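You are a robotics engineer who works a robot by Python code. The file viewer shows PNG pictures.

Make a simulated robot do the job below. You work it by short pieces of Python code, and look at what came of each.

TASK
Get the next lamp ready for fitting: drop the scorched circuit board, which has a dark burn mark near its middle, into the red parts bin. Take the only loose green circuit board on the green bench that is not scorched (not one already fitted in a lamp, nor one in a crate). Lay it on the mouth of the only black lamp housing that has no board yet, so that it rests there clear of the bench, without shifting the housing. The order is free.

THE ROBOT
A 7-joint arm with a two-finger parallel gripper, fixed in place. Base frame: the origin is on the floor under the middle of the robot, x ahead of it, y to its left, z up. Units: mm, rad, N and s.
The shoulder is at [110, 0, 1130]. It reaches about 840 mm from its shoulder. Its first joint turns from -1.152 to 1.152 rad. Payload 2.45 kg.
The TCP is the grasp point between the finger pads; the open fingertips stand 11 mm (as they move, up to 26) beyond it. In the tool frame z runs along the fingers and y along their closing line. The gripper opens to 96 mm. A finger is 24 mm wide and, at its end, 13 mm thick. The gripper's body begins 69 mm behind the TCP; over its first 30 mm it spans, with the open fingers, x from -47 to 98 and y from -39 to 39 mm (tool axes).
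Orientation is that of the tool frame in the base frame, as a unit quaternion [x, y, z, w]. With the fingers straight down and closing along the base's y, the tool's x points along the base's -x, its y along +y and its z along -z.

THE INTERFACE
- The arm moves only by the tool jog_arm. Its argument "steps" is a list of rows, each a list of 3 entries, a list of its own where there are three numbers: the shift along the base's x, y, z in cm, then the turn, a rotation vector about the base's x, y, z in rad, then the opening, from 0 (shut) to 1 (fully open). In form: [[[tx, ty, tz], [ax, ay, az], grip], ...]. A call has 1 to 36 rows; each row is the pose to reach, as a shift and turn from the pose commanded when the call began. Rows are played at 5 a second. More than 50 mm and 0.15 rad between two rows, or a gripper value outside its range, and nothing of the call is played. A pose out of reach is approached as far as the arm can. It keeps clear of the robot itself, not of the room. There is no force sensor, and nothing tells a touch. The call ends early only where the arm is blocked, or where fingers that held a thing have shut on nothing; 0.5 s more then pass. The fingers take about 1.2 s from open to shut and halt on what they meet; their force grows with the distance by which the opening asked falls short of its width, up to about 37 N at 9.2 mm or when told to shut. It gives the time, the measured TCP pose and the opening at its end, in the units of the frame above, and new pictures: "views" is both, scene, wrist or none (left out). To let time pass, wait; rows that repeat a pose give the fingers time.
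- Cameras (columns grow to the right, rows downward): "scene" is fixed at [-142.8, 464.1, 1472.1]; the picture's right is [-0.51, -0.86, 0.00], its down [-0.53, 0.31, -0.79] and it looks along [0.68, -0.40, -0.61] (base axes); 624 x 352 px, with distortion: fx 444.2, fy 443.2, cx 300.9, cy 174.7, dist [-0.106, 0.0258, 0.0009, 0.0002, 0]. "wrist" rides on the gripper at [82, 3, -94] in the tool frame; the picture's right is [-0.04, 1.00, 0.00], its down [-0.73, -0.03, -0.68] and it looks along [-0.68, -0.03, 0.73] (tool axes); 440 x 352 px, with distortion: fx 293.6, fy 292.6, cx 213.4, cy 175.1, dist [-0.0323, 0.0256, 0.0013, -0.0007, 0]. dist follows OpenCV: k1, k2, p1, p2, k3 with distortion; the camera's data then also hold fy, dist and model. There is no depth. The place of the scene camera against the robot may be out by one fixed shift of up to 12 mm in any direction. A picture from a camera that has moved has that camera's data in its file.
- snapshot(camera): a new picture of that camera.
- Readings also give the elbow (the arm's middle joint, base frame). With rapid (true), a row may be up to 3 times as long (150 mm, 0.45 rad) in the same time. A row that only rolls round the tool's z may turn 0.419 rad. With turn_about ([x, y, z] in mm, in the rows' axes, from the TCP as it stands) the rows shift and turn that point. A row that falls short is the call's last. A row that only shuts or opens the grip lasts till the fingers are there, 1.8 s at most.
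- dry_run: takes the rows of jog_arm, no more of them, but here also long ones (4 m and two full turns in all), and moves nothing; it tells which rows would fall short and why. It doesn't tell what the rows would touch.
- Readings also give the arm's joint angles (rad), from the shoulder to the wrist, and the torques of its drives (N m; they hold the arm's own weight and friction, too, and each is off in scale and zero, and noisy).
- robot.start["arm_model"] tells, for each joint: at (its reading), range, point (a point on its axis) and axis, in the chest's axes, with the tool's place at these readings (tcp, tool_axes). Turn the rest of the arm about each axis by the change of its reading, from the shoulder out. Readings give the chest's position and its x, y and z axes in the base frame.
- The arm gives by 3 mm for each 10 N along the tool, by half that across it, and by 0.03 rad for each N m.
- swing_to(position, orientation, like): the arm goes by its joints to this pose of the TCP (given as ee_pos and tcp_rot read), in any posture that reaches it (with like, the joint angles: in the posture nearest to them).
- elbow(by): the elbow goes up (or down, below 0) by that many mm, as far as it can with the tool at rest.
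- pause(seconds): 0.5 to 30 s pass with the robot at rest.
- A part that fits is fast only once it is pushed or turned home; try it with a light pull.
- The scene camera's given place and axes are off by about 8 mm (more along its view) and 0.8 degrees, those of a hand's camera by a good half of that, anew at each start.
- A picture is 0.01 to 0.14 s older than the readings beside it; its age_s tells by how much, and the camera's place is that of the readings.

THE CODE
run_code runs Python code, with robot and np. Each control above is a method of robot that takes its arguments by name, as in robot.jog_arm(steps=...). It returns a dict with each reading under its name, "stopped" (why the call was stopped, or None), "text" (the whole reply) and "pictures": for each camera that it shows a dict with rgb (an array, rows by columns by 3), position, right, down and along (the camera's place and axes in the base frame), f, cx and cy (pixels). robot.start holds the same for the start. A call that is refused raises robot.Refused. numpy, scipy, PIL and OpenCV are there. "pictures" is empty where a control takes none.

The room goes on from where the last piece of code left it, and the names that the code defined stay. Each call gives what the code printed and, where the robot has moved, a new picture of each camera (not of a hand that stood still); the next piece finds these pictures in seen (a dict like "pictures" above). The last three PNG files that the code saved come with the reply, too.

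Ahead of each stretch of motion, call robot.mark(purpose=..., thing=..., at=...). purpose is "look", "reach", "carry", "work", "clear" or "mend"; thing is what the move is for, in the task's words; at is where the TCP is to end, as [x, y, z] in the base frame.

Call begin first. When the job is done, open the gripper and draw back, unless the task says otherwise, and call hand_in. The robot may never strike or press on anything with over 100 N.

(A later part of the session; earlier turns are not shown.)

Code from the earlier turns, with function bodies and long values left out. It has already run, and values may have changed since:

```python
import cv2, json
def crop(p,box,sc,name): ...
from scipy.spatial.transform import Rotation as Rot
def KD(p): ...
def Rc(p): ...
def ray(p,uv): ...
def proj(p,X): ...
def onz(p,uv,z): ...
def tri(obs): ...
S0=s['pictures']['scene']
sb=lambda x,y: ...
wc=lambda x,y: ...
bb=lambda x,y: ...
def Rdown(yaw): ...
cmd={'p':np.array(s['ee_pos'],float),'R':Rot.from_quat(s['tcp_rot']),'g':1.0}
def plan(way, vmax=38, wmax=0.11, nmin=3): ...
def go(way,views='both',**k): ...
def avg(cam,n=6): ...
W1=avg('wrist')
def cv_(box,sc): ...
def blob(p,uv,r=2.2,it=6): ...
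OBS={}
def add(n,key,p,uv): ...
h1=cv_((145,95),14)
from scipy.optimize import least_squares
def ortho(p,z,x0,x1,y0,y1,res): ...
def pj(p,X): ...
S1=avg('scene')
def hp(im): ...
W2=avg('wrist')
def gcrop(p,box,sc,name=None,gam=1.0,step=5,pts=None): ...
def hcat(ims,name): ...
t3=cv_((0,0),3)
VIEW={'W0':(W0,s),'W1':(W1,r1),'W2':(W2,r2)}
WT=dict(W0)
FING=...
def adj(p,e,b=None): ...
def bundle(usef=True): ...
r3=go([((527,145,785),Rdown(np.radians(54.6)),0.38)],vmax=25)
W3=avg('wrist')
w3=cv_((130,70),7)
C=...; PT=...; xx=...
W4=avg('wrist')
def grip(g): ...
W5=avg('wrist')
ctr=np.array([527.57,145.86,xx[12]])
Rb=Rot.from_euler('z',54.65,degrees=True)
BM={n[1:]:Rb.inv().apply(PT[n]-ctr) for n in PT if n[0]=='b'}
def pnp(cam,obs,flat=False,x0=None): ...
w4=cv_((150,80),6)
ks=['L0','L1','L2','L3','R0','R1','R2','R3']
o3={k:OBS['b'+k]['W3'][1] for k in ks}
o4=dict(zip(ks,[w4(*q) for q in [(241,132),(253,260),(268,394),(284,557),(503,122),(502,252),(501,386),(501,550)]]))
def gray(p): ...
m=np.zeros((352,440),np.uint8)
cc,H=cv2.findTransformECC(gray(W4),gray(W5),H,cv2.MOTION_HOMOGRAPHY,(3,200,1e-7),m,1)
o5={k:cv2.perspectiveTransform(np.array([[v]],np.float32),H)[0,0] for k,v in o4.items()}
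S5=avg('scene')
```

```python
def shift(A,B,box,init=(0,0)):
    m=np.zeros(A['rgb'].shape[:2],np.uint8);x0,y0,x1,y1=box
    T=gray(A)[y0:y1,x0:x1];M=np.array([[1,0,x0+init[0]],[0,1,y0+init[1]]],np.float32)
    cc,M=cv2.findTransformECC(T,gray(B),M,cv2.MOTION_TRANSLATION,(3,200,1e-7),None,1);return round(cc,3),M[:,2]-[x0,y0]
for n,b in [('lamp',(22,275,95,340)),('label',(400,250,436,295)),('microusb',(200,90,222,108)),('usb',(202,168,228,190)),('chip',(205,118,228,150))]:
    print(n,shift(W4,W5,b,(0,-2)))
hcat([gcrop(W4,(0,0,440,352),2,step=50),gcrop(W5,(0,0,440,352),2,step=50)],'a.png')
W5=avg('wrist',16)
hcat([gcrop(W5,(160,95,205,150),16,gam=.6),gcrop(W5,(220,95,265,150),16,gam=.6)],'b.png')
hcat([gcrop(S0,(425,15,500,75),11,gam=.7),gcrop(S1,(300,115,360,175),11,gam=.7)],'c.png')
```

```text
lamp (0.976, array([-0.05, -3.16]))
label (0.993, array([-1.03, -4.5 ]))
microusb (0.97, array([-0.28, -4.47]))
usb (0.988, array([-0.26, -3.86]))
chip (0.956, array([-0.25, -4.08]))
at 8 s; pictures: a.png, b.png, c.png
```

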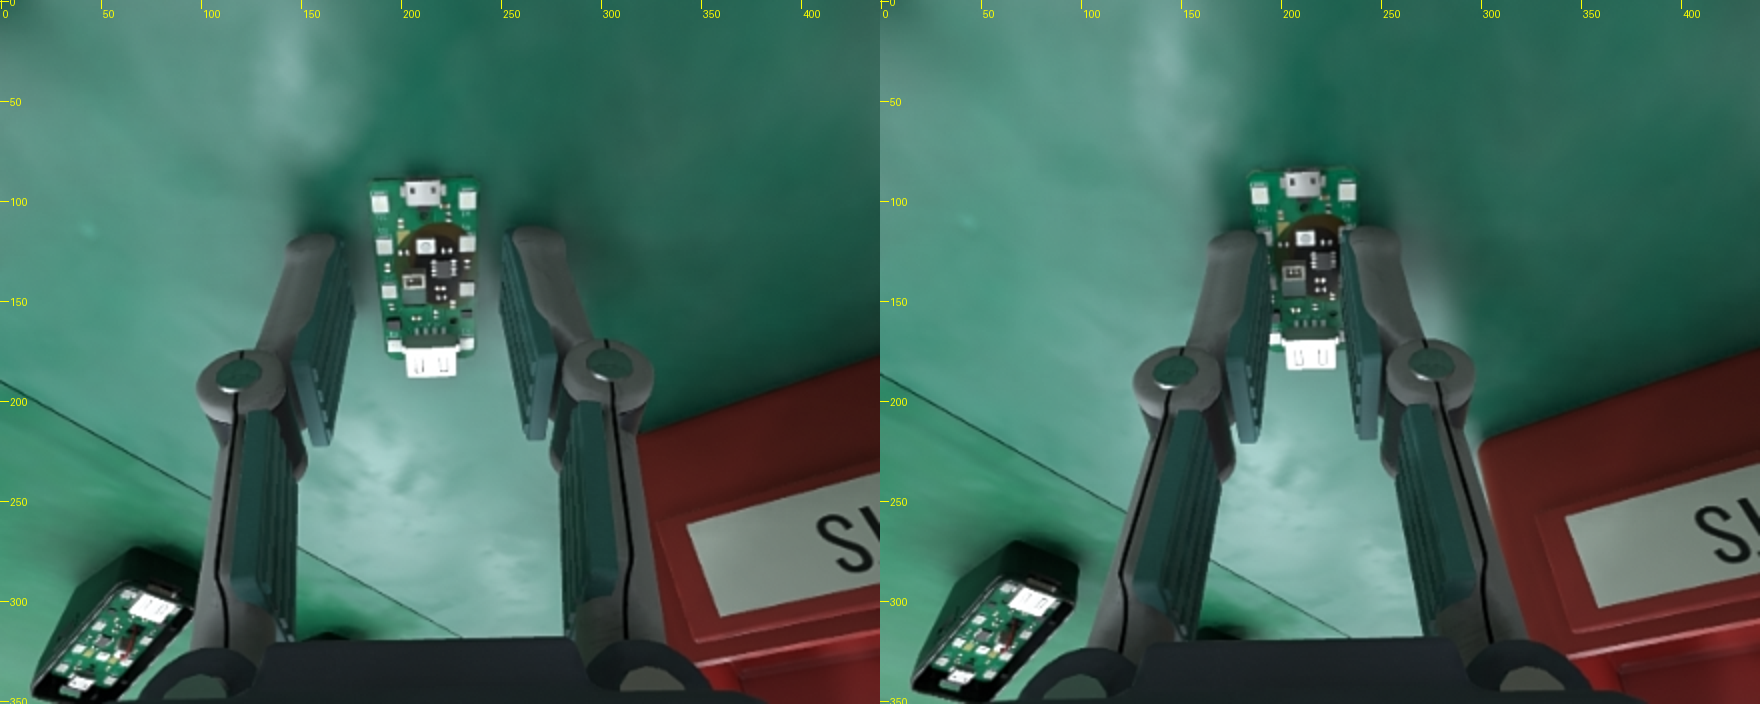

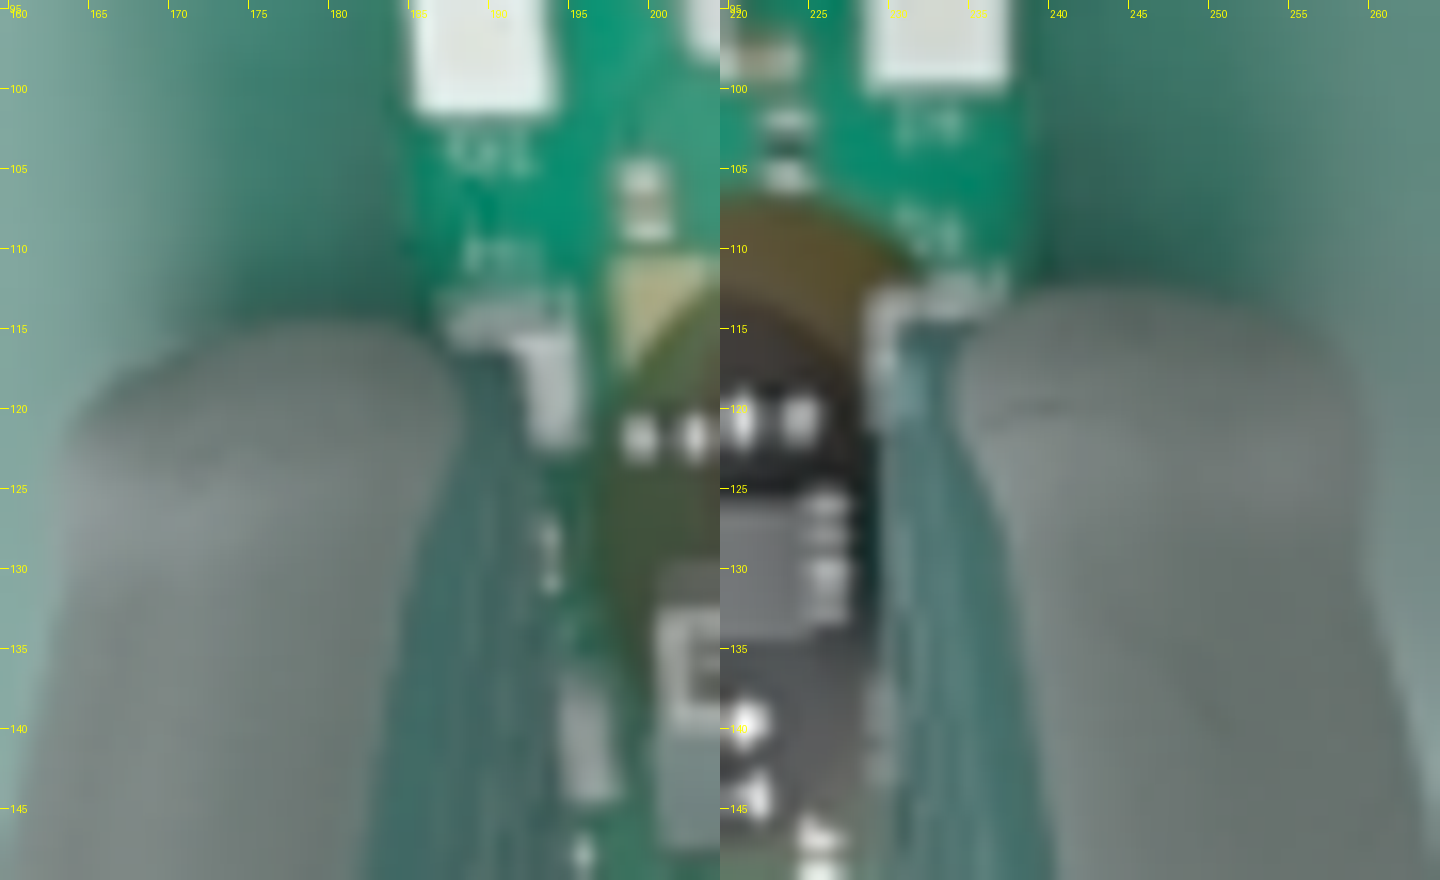

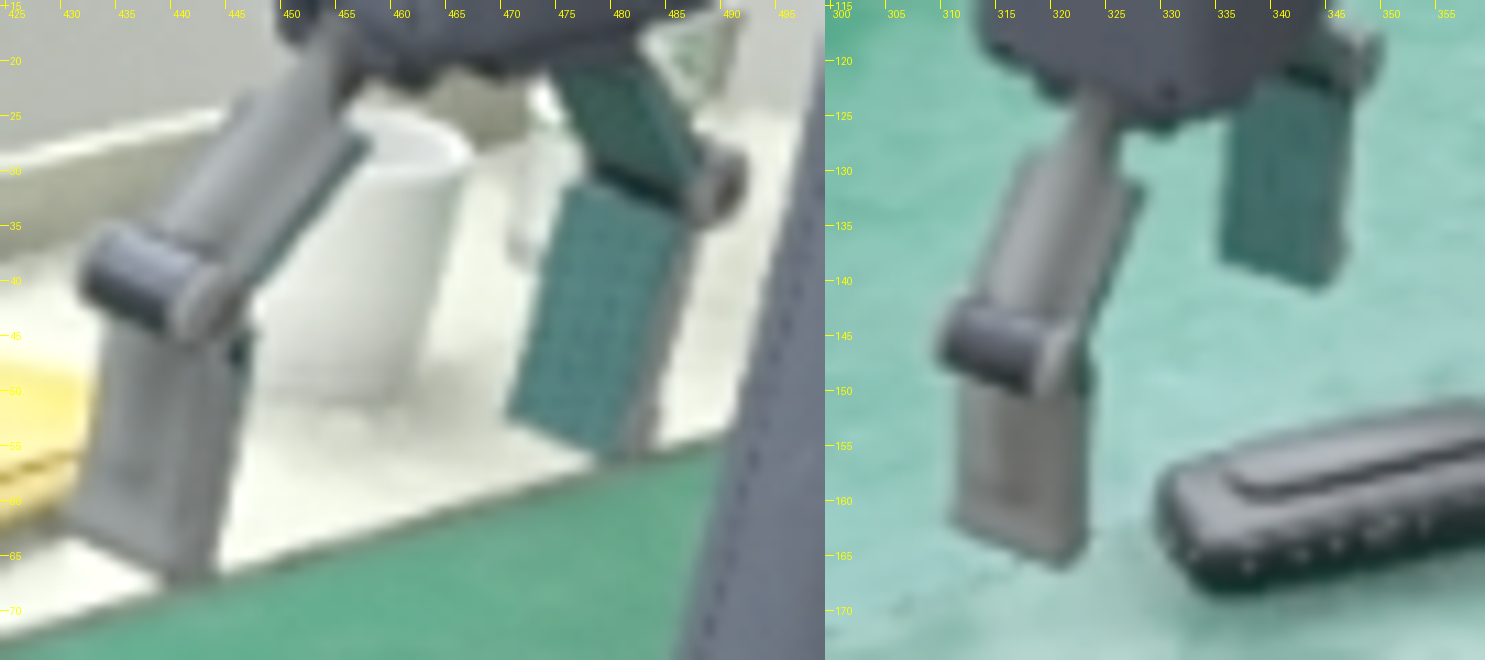

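```python
robot.mark(purpose='mend',thing='scorched circuit board',at=[527.4,145.8,774.2])
Z=[0,0,0]
r=robot.jog_arm(steps=[[[0,0,.5],Z,.19],[[0,0,.5],Z,.31],[[0,0,.1],Z,.31]],views='none');print(r['text'])
cmd['p']=cmd['p']+[0,0,1];cmd['g']=.31
W6=avg('wrist')
def track(A,B,obs,init=(0,0)):
    T=gray(A)[88:190,196:232];H=np.array([[1,0,196+init[0]],[0,1,88+init[1]]],np.float32)
    cc,H=cv2.findTransformECC(T,gray(B),H,cv2.MOTION_AFFINE,(3,300,1e-7),None,3)
    return cc,{k:H@np.array([v[0]-196,v[1]-88,1]) for k,v in obs.items()}
cc,o6=track(W4,W6,o4,(0,-2));print(cc,pnp(C['T'],o6,True))
hcat([gcrop(W4,(150,80,280,200),6,step=10),gcrop(W6,(150,80,280,200),6,step=10)],'a.png')
```

```text
time_s: 9.5
ee_pos: [526.1, 145.9, 776.2]
tcp_rot: [-0.459, 0.888, 0.0, 0.001]
grip_width: 30.1
joint angles: [-0.202, 1.1, 0.182, 1.646, -0.394, 0.431, -0.307]
joint torques: [-0.05, -9.53, 0.59, -2.51, -0.06, -0.31, -0.03]
elbow: [400.8, 66.7, 1250.2]
joints allow a turn about the tool's z of: [4.538, -3.316]
chest position: [109.0, -0.5, 1131.0]
chest axes: [[1.0, 0.0, 0.0001], [0.0, 1.0, 0.0], [-0.0001, 0.0, 1.0]]
0.9914086081003787 (array([-1.47, -0.13, 28.31]), array([-0.  ,  0.  , -0.38]), 0.12)
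at 10 s; pictures: scene, wrist, a.png
```

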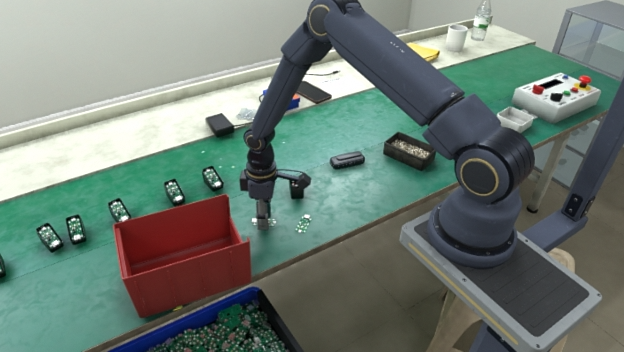

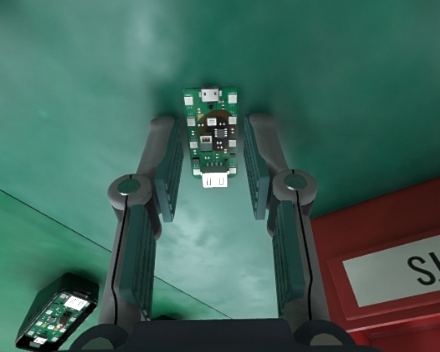

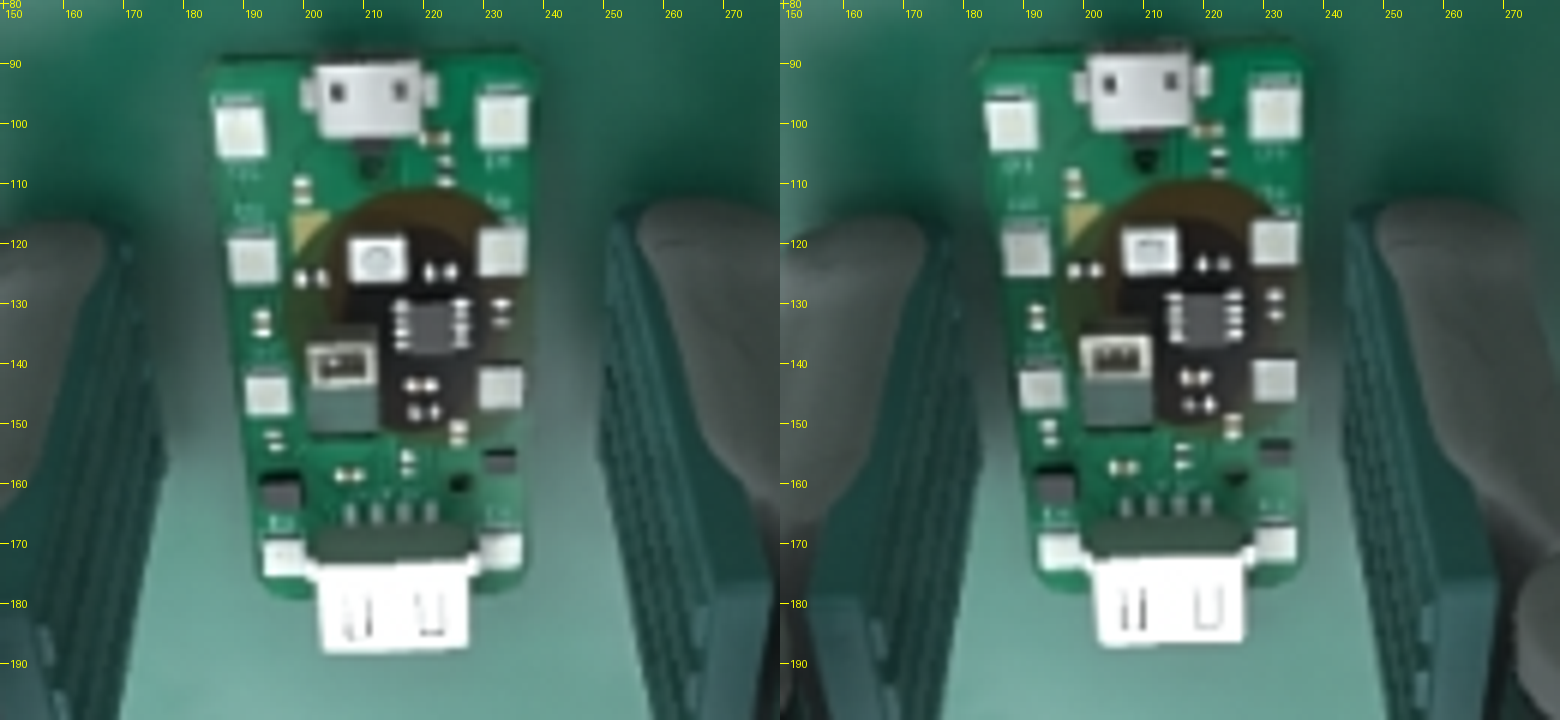

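```python
r=robot.jog_arm(steps=[[Z,Z,26/96],[Z,Z,22.2/96]],views='none');print(r['text']);cmd['g']=22.2/96
W7=avg('wrist')
cc,o7=track(W4,W7,o4,(0,-2));print(cc,pnp(C['T'],o7,True))
print(shift(W6,W7,(22,275,85,340)),shift(W6,W7,(400,250,436,295)),shift(W6,W7,(205,118,228,150)))
hcat([gcrop(W6,(165,80,260,200),8,step=10,gam=.7),gcrop(W7,(165,80,260,200),8,step=10,gam=.7)],'a.png')
```

```text
time_s: 10.9
ee_pos: [529.4, 146.9, 777.9]
tcp_rot: [-0.459, 0.888, 0.0, 0.001]
grip_width: 19.5
joint angles: [-0.201, 1.098, 0.185, 1.642, -0.394, 0.438, -0.309]
joint torques: [-0.31, -7.91, 0.22, -2.24, -0.07, -0.42, 0.02]
elbow: [400.8, 66.7, 1250.2]
joints allow a turn about the tool's z of: [4.538, -3.316]
chest position: [108.9, -0.5, 1131.0]
chest axes: [[1.0, 0.0, 0.0001], [0.0, 1.0, 0.0], [-0.0001, 0.0, 1.0]]
0.9789202295237399 (array([-0.46,  0.06, 29.26]), array([-0.  ,  0.  , -0.24]), 0.19)
(0.987, array([ 0.52, -2.07])) (0.993, array([ 0.16, -3.39])) (0.959, array([ 0.34, -2.82]))
at 11 s; pictures: scene, wrist, a.png
```

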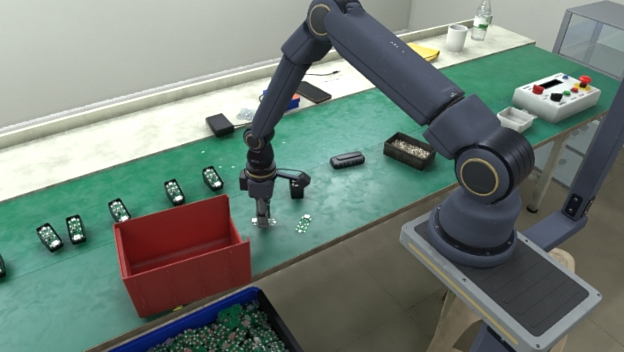

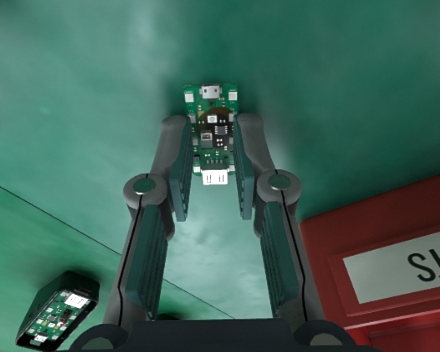

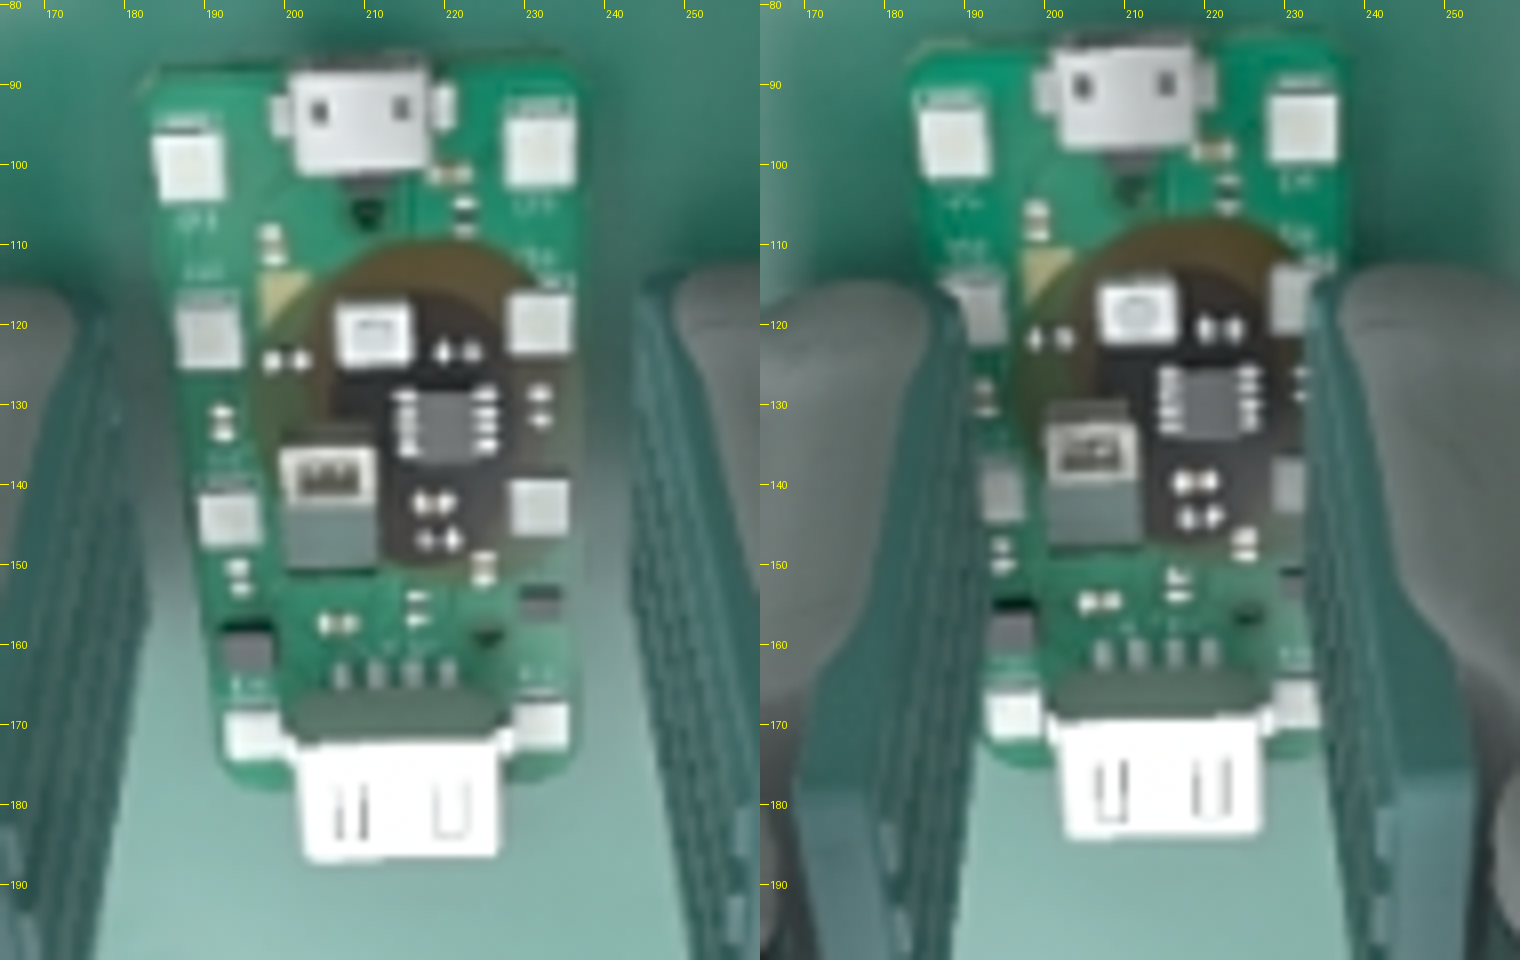

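```python
T=C['T']
b=onz(T,(214.3,166.8),27.84-1.4);print('usb back foot',b)
o,d=ray(T,(214.3,173));top=o+d*(b[0]-o[0])/d[0];print('usb back top',top)
print([onz(T,uv,top[2]) for uv in [(202,173.5),(227.5,172.6),(227.7,188),(203,188.5)]])
print('pcb',[onz(T,uv,27.84-1.4) for uv in [(183,89.5),(239.5,87.7),(237.3,178),(192,179.5)]])
```

```text
usb back foot [-19.67   0.34  26.44]
usb back top [-19.67   0.31  21.54]
[array([-19.76,  -6.03,  21.54]), array([-19.66,   7.09,  21.54]), array([-30.86,   7.16,  21.54]), array([-30.7 ,  -6.17,  21.54])]
pcb [array([ 24.58, -11.51,  26.44]), array([24.49, 12.59, 26.44]), array([-28.24,  12.6 ,  26.44]), array([-28.37, -12.16,  26.44])]
at 11 s; pictures: none, as the robot has not moved
```

```python
hd=np.radians(54.6);ex=np.array([np.cos(hd),np.sin(hd),0]);ey=np.array([-np.sin(hd),np.cos(hd),0])
p0=np.array([527.4,145.8,0]);tg=p0+21*ex+.2*ey+[0,0,777.7]
robot.mark(purpose='mend',thing='scorched circuit board',at=tg.tolist())
r8=go([(p0+[0,0,782],Rdown(hd),cmd['g']),(p0+18*ex+[0,0,782],Rdown(hd),cmd['g']),(tg,Rdown(hd),cmd['g'])],vmax=10,views='none')
W8=avg('wrist')
r9=grip(8/96)
W9=avg('wrist')
hcat([gcrop(W8,(155,35,270,180),6.5,step=10,gam=.7),gcrop(W9,(155,35,270,180),6.5,step=10,gam=.7)],'a.png')
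```

```text
6 rows; stopped None cmd [539.4  163.03 777.7 ] 
 time_s: 12.6
ee_pos: [540.8, 163.0, 776.6]
tcp_rot: [-0.459, 0.888, 0.0, 0.0]
grip_width: 22.5
joint angles: [-0.223, 1.124, 0.197, 1.564, -0.382, 0.492, -0.304]
joint torques: [0.25, -12.19, 0.92, -2.54, -0.04, -0.1, -0.04]
elbow: [403.0, 74.0, 1243.3]
joints allow a turn about the tool's z of: [4.363, -3.142]
chest position: [109.1, -0.5, 1131.0]
chest axes: [[1.0, 0.0, 0.0], [0.0, 1.0, 0.0], [0.0, 0.0, 1.0]]
None time_s: 13.5
ee_pos: [540.8, 162.9, 776.6]
tcp_rot: [-0.459, 0.888, 0.0, 0.0]
grip_width: 13.2
joint angles: [-0.223, 1.124, 0.197, 1.564, -0.382, 0.492, -0.304]
joint torques: [-0.17, -11.88, 0.8, -2.84, -0.02, 0.04, 0.0]
elbow: [403.0, 74.0, 1243.3]
joints allow a turn about the tool's z of: [4.363, -3.142]
chest position: [109.1, -0.5, 1131.0]
chest axes: [[1.0, 0.0, 0.0], [0.0, 1.0, 0.0], [0.0, 0.0, 1.0]]
at 14 s; pictures: scene, wrist, a.png
```

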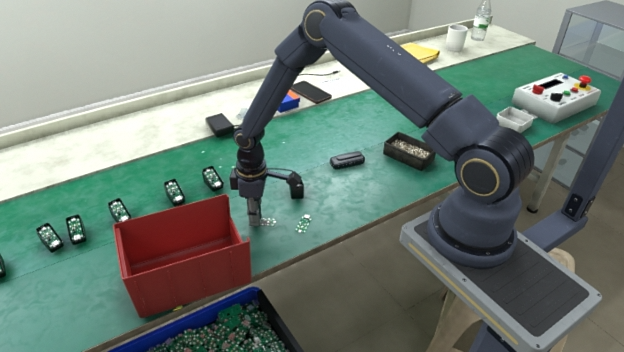

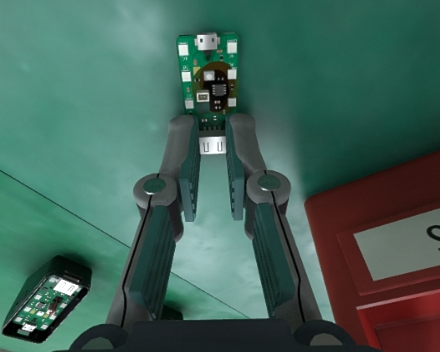

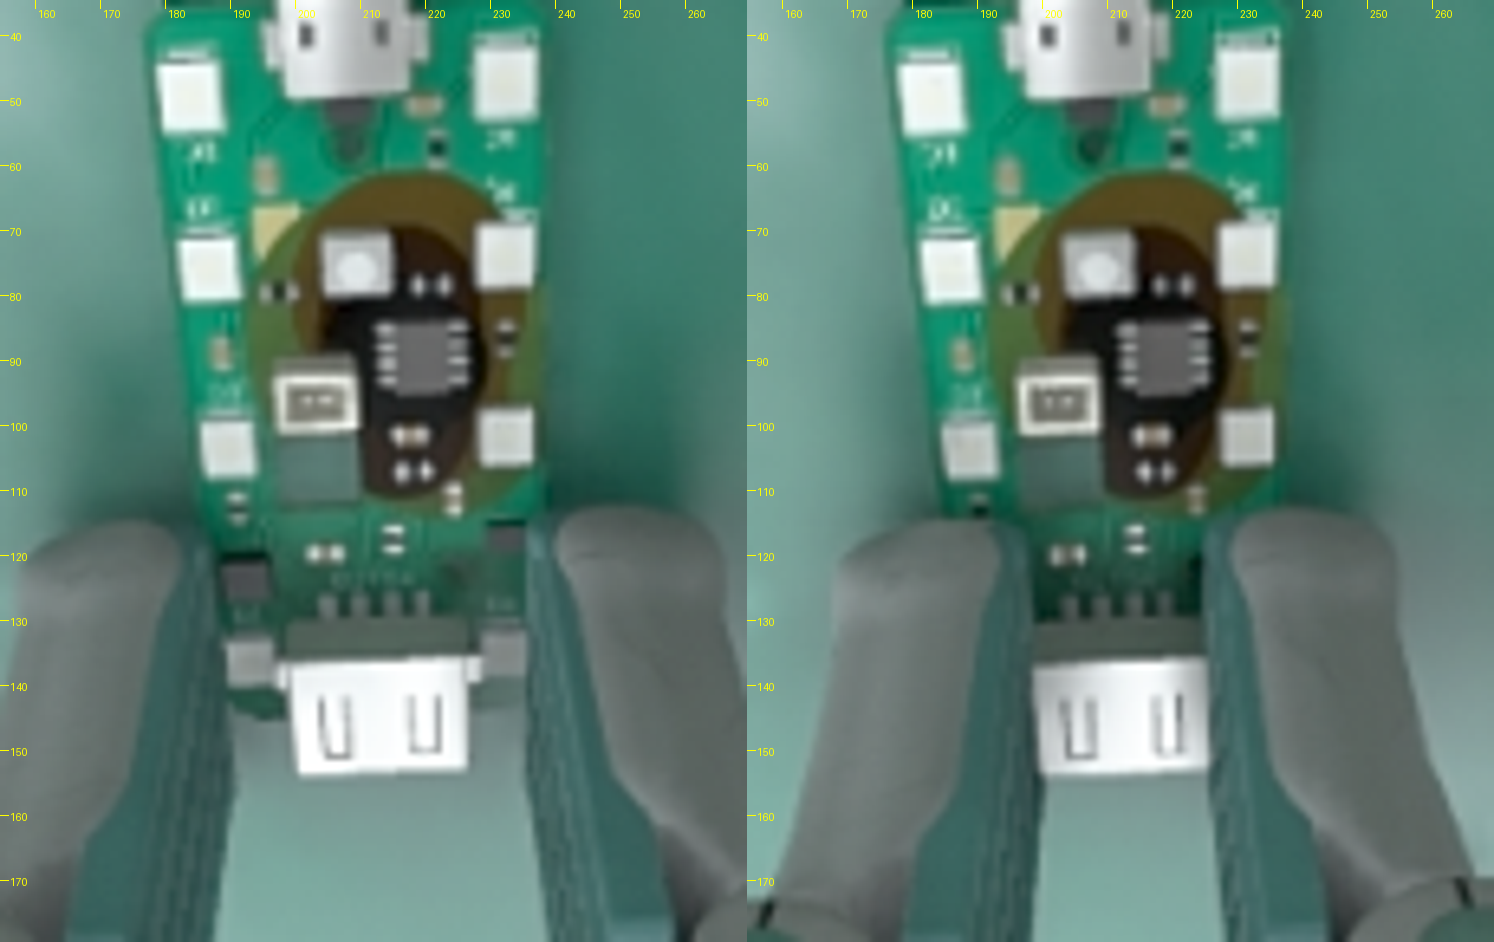

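```python
way=[((533,156,830),Rdown(hd),cmd['g']),((505,192,908),Rdown(np.radians(52)),cmd['g']),((490,280,902),Rdown(np.radians(48)),cmd['g']),((489,335,820),Rdown(np.radians(45)),cmd['g'])]
d=robot.dry_run(steps=plan(way,vmax=32));print(d['text'])
if 'every row' in d['text']:
    robot.mark(purpose='carry',thing='scorched circuit board',at=[489,335,820])
    r10=go(way,vmax=32)
    W10=avg('wrist');S10=avg('scene')
    print(shift(W9,W10,(200,40,225,150)))
    print('bin',shift(S1,S10,(108,215,135,290)),shift(S1,S10,(235,255,260,290)))
    hcat([gcrop(W10,(0,0,440,352),2,step=50),gcrop(S10,(90,150,290,330),4,step=50)],'a.png')
```

```text
every row is in reach
13 rows; stopped None cmd [489. 335. 820.] 
 time_s: 16.6
ee_pos: [489.4, 333.3, 819.3]
tcp_rot: [-0.382, 0.924, 0.001, -0.001]
grip_width: 13.2
joint angles: [-0.602, 1.107, 0.19, 1.374, -0.265, 0.688, 0.112]
joint torques: [0.22, -13.16, 0.87, -3.34, -0.03, -0.01, -0.03]
elbow: [354.4, 174.9, 1252.8]
joints allow a turn about the tool's z of: [3.491, -3.665]
chest position: [109.1, -0.5, 1131.0]
chest axes: [[1.0, 0.0, 0.0], [0.0, 1.0, 0.0], [0.0, 0.0, 1.0]]
(0.977, array([0.1 , 0.05]))
bin (0.999, array([-0.,  0.])) (1.0, array([-0.  ,  0.02]))
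at 17 s; pictures: scene, wrist, a.png
```

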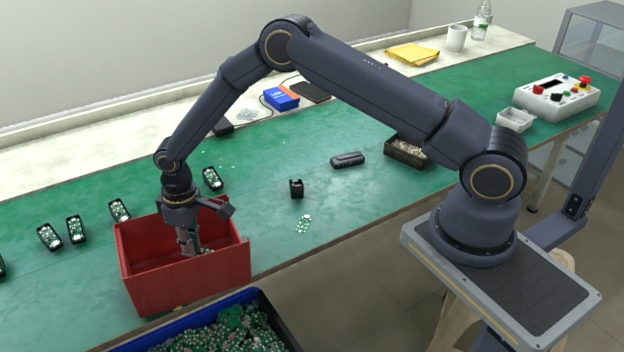

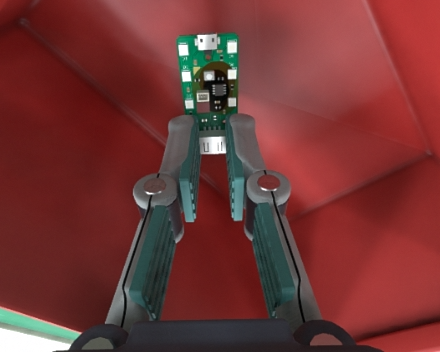

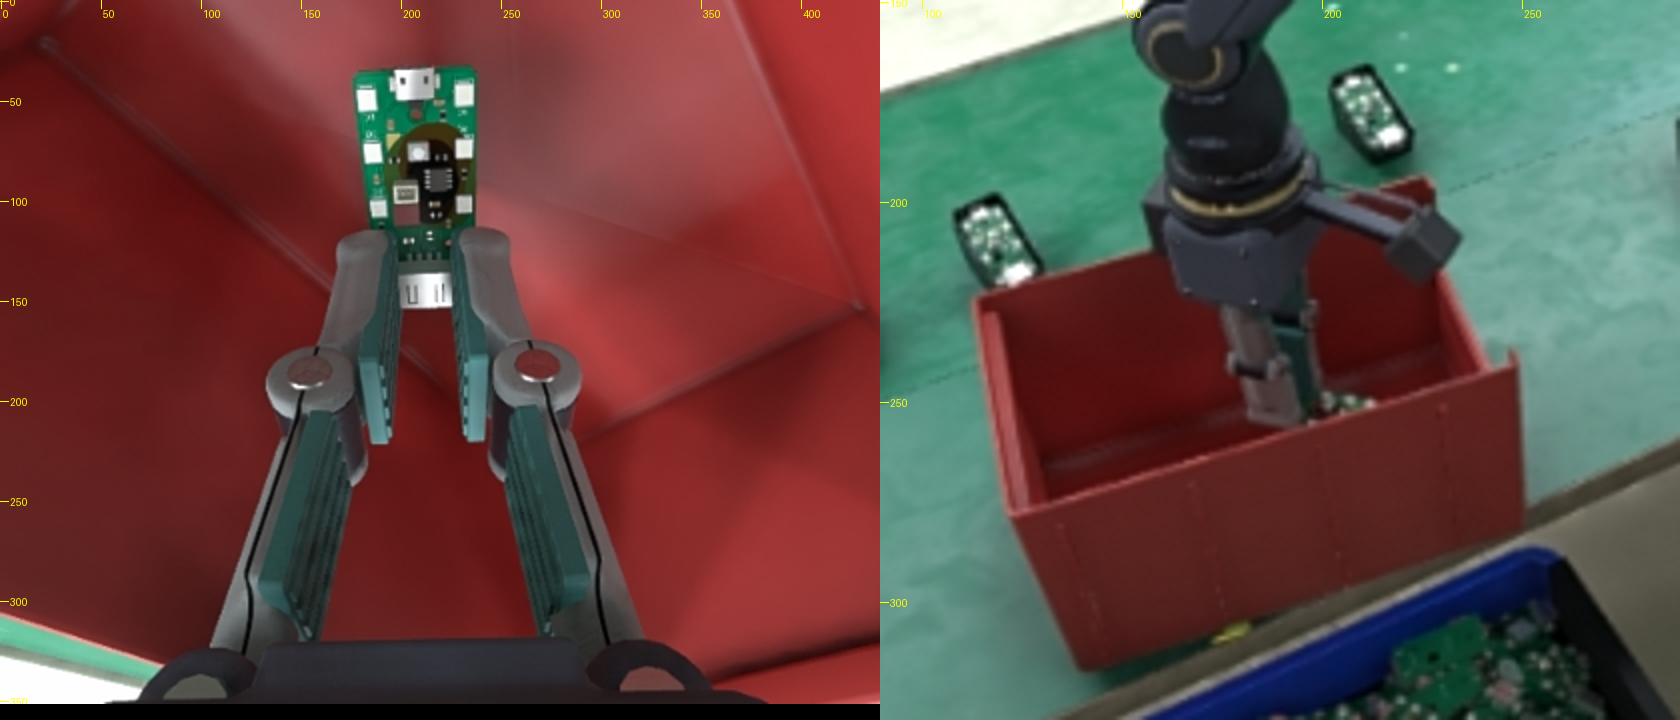

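```python
robot.mark(purpose='clear',thing='scorched circuit board',at=[489,335,820])
r11=grip(28/96)
W11=avg('wrist');gcrop(W11,(0,0,440,352),2,'a.png',step=50)
# pose of the good board from the fit
def fit2d(pairs):
    A=np.array([BM[a][:2] for a,b in pairs]);B=np.array([b[:2] for a,b in pairs])
    f=lambda x:(A@Rot.from_euler('z',x[2]).as_matrix()[:2,:2].T+x[:2]-B).ravel()
    o=least_squares(f,[*B.mean(0),-.9]);return o.x,np.sqrt(np.mean(o.fun**2))
for a,b in ('LR','RL'):
    x,e=fit2d([({'A':a,'B':b}[n[1]]+n[2],PT[n]) for n in PT if n[0]=='g']);print(a,x,np.degrees(x[2]),e)
```

```text
None time_s: 17.3
ee_pos: [489.5, 333.3, 819.4]
tcp_rot: [-0.382, 0.924, 0.001, -0.001]
grip_width: 28.3
joint angles: [-0.602, 1.107, 0.19, 1.375, -0.265, 0.688, 0.112]
joint torques: [-0.08, -12.72, 0.79, -3.55, -0.02, -0.01, -0.02]
elbow: [354.4, 174.9, 1252.8]
joints allow a turn about the tool's z of: [3.491, -3.665]
chest position: [109.1, -0.5, 1131.0]
chest axes: [[1.0, 0.0, 0.0], [0.0, 1.0, 0.0], [0.0, 0.0, 1.0]]
L [473.32  70.12  -0.89] -51.18337050636429 0.13399208993791326
R [467.87  68.06  -1.5 ] -85.81655258529015 12.553128613221526
at 17 s; pictures: scene, wrist, a.png
```

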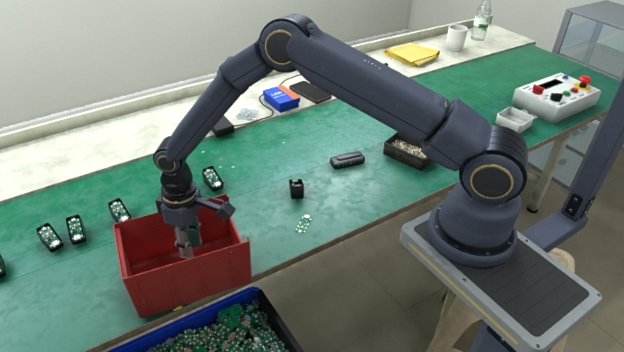

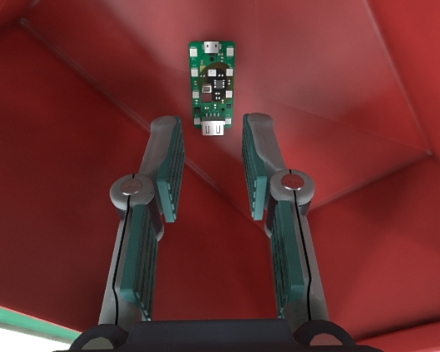

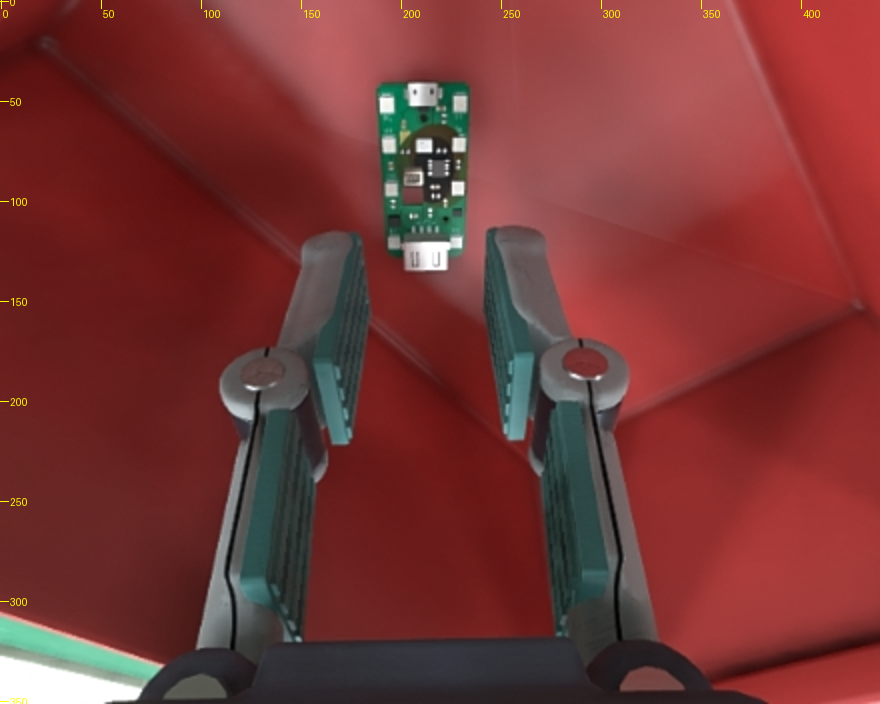

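```python
way=[((487,305,885),Rdown(np.radians(33)),cmd['g']),((485,220,905),Rdown(np.radians(5)),cmd['g']),((484,95,870),Rdown(np.radians(-34)),cmd['g'])]
d=robot.dry_run(steps=plan(way));print(d['text'])
if 'every row' in d['text']:
    robot.mark(purpose='reach',thing='green circuit board that is not scorched',at=[485.5,55,777.7])
    r12=go(way)
    W12=avg('wrist',10);S12=avg('scene',10)
    gcrop(W12,(160,130,270,240),9,'a.png',gam=.55,step=10)
    gcrop(W12,(120,15,230,110),9,'b.png',step=10)
```

```text
every row is in reach
15 rows; stopped None cmd [484.  95. 870.] 
 time_s: 20.8
ee_pos: [484.8, 94.1, 869.2]
tcp_rot: [0.292, 0.957, 0.0, -0.001]
grip_width: 28.3
joint angles: [-0.311, 0.752, -0.082, 1.972, 0.14, 0.424, 0.716]
joint torques: [0.26, -9.87, -0.38, -2.82, 0.02, 0.06, -0.04]
elbow: [340.9, 71.0, 1346.9]
joints allow a turn about the tool's z of: [3.142, -4.887]
chest position: [109.1, -0.5, 1131.0]
chest axes: [[1.0, 0.0, 0.0], [0.0, 1.0, 0.0], [0.0, 0.0, 1.0]]
at 21 s; pictures: scene, wrist, a.png, b.png
```

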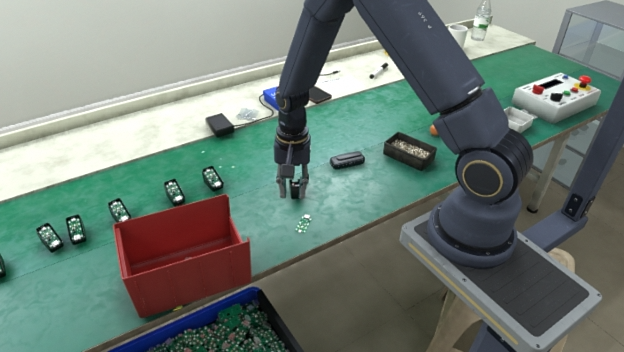

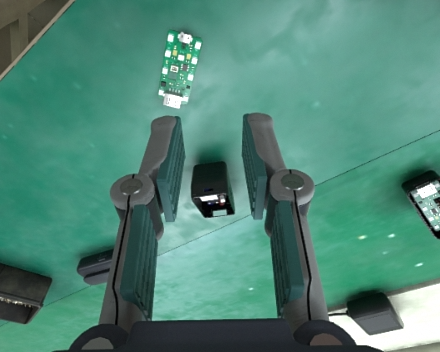

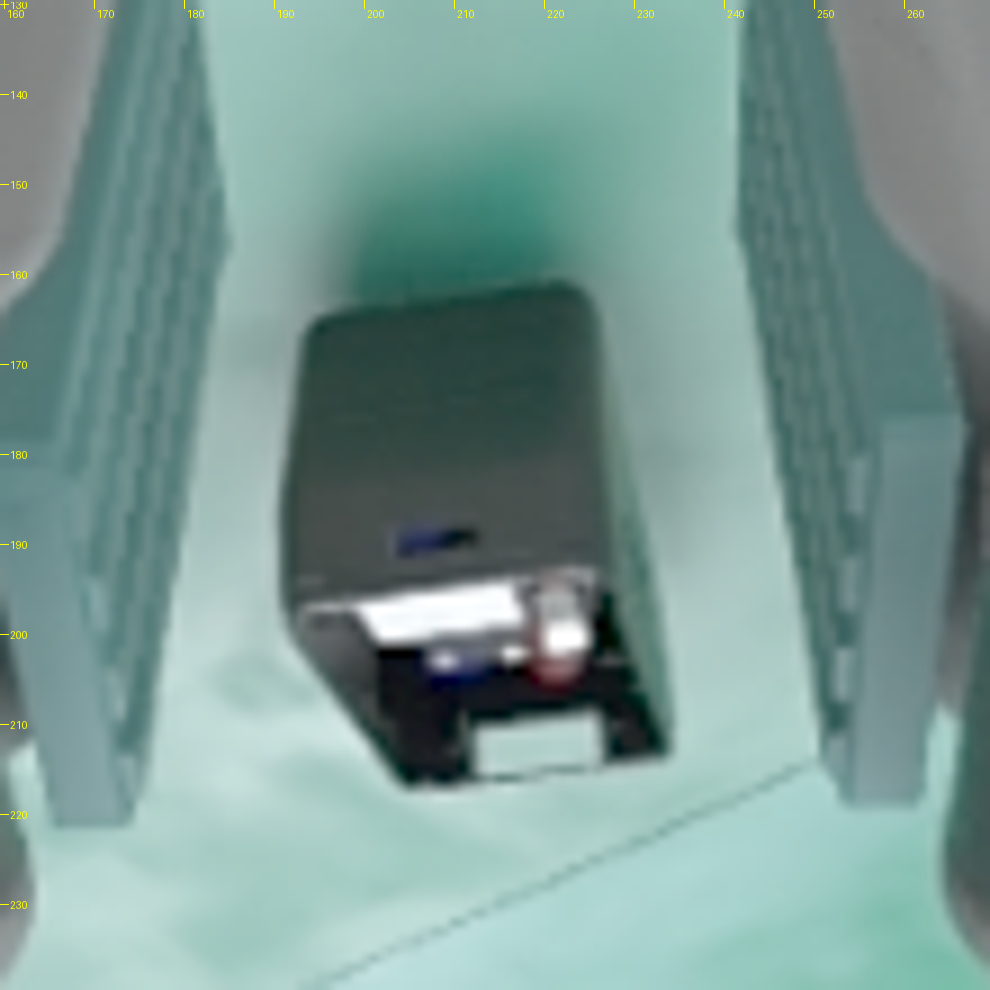

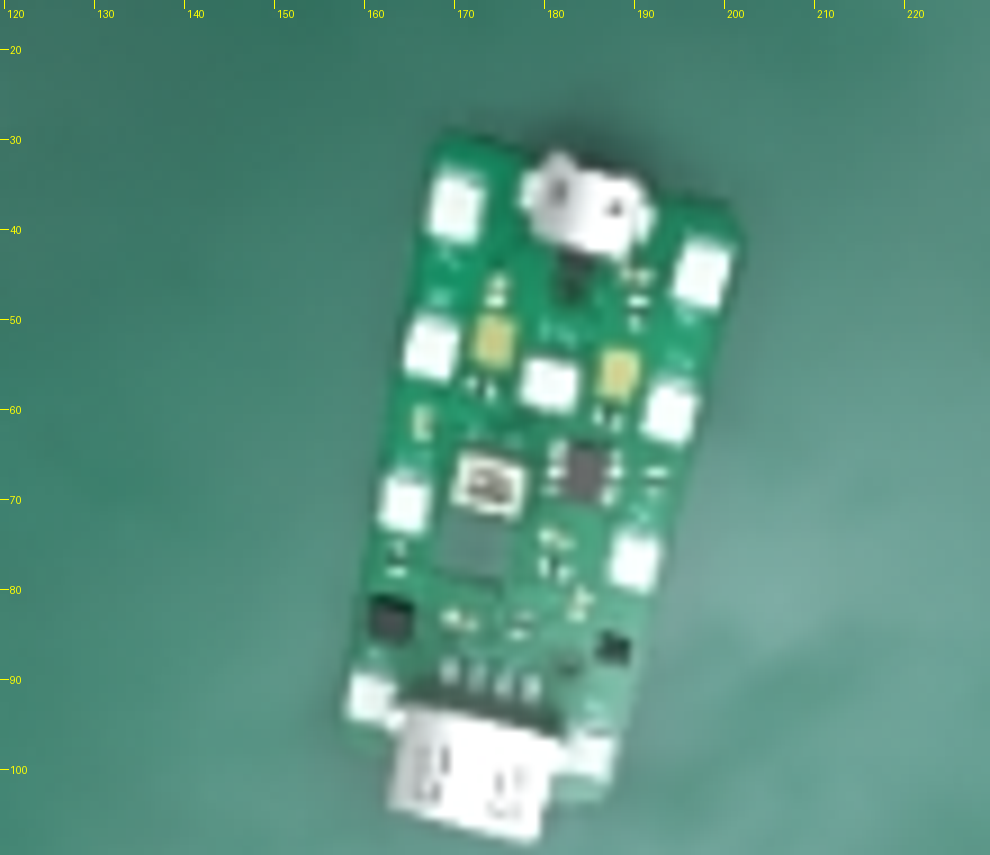

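```python
w12=cv_((120,15),9)
o12={}
for n,uv in [('gA0',(456,207)),('gA1',(431,349)),('gA2',(404,505)),('gA3',(371,698)),('gB0',(703,275)),('gB1',(669,413)),('gB2',(634,563))]:
    add(n,'W12',W12,w12(*uv));o12[{'A':'L','B':'R'}[n[1]]+n[2]]=w12(*uv)
for n,uv in [('s1',(362,237)),('s2',(392,236)),('s3',(419,265)),('s4',(251,289))]: add(n,'W12',W12,blob(W12,uv,4))
VIEW['W12']=(W12,r12)
C,PT,xx=bundle(True)
xg,e=fit2d([({'A':'L','B':'R'}[n[1]]+n[2],PT[n]) for n in PT if n[0]=='g']);print(xg,np.degrees(xg[2]),e)
xb,e=fit2d([(n[1:],PT[n]) for n in PT if n[0]=='b']);print('bad',xb)
t,a,e=pnp(T,o12,True);print('by commanded pose',cmd['p']+cmd['R'].apply(t),a,e)
h12=cv_((160,130),9)
for n,ob in [('low L',[('W1',h1(115,660)),('W0',wc(110,662)),('W12',h12(403,793)),('S',sb(715,188))]),('low R',[('W1',h1(390,888)),('W0',wc(188,700)),('W12',h12(678,757)),('S',sb(590,193))]),
 ('high L',[('W1',h1(570,435)),('W12',h12(285,612))]),('high R',[('W1',h1(868,715)),('W12',h12(610,570)),('W2',t3(78,84))]),('dot2',[('W1',h1(678,718)),('W0',wc(289,612)),('W12',h12(562,637))]),
 ('notchL',[('W1',h1(205,665)),('W12',h12(470,722))]),('notchR',[('W1',h1(330,760)),('W12',h12(602,707))]),('white far L',[('W1',h1(385,540)),('W12',h12(378,648))]),('white far R',[('W1',h1(510,648)),('W12',h12(527,628))]),('bot',[('W1',h1(640,160)),('W12',h12(303,315))])]:
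    print(n,*tri([(C[k],uv) for k,uv in ob]))
hcat([gcrop(W1,(145,95,220,165),11,gam=.45),gcrop(W2,(0,0,70,45),11,gam=.45)],'a.png')
hcat([gcrop(W3,(15,255,105,345),9,gam=.5),gcrop(W9,(0,250,95,345),9,gam=.5)],'b.png')
```

```text
rms 0.4783996836787677 wrist [-1.12 -2.03  3.09] [8.42 5.54 1.53] scene [  4.47   4.73 -12.2 ] [-2.36 14.75  8.07] 
h,dz,hw,tips [746.7    1.85  11.97  10.92  24.73  26.07] sd [1.16 0.8  0.13 0.51 0.64 0.65]
finger res [-0.52  0.05 -0.44  0.19  0.11 -0.26  0.09 -0.09  0.14  0.14 -0.08 -0.01
 -0.21 -0.25  0.44  0.06 -0.01 -0.24 -0.01 -0.11  0.03  0.09 -0.17  0.27]
[473.09  70.41  -0.9 ] -51.380638316322994 0.11673778956586714
bad [527.49 146.17   0.95]
by commanded pose [473.89  71.48 749.26] [-0.    0.   17.59] 0.11
low L [601.34  -2.2  766.72] [0.7, 0.5, 0.2, 0.3]
low R [616.99  25.29 764.63] [1.8, 1.6, 0.1, 0.8]
high L [554.2   19.89 786.43] [0.4, 0.4]
high R [566.24  49.15 788.75] [0.4, 0.0, 0.4]
dot2 [574.91  37.57 784.04] [0.6, 0.8, 0.3]
notchL [604.71   5.54 758.53] [0.8, 0.8]
notchR [611.46  18.8  757.5 ] [0.0, 0.0]
white far L [578.02  13.02 770.78] [0.7, 0.7]
white far R [585.82  26.26 768.62] [0.0, 0.0]
bot [551.78  22.15 747.25] [0.2, 0.2]
at 21 s; pictures: a.png, b.png
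```

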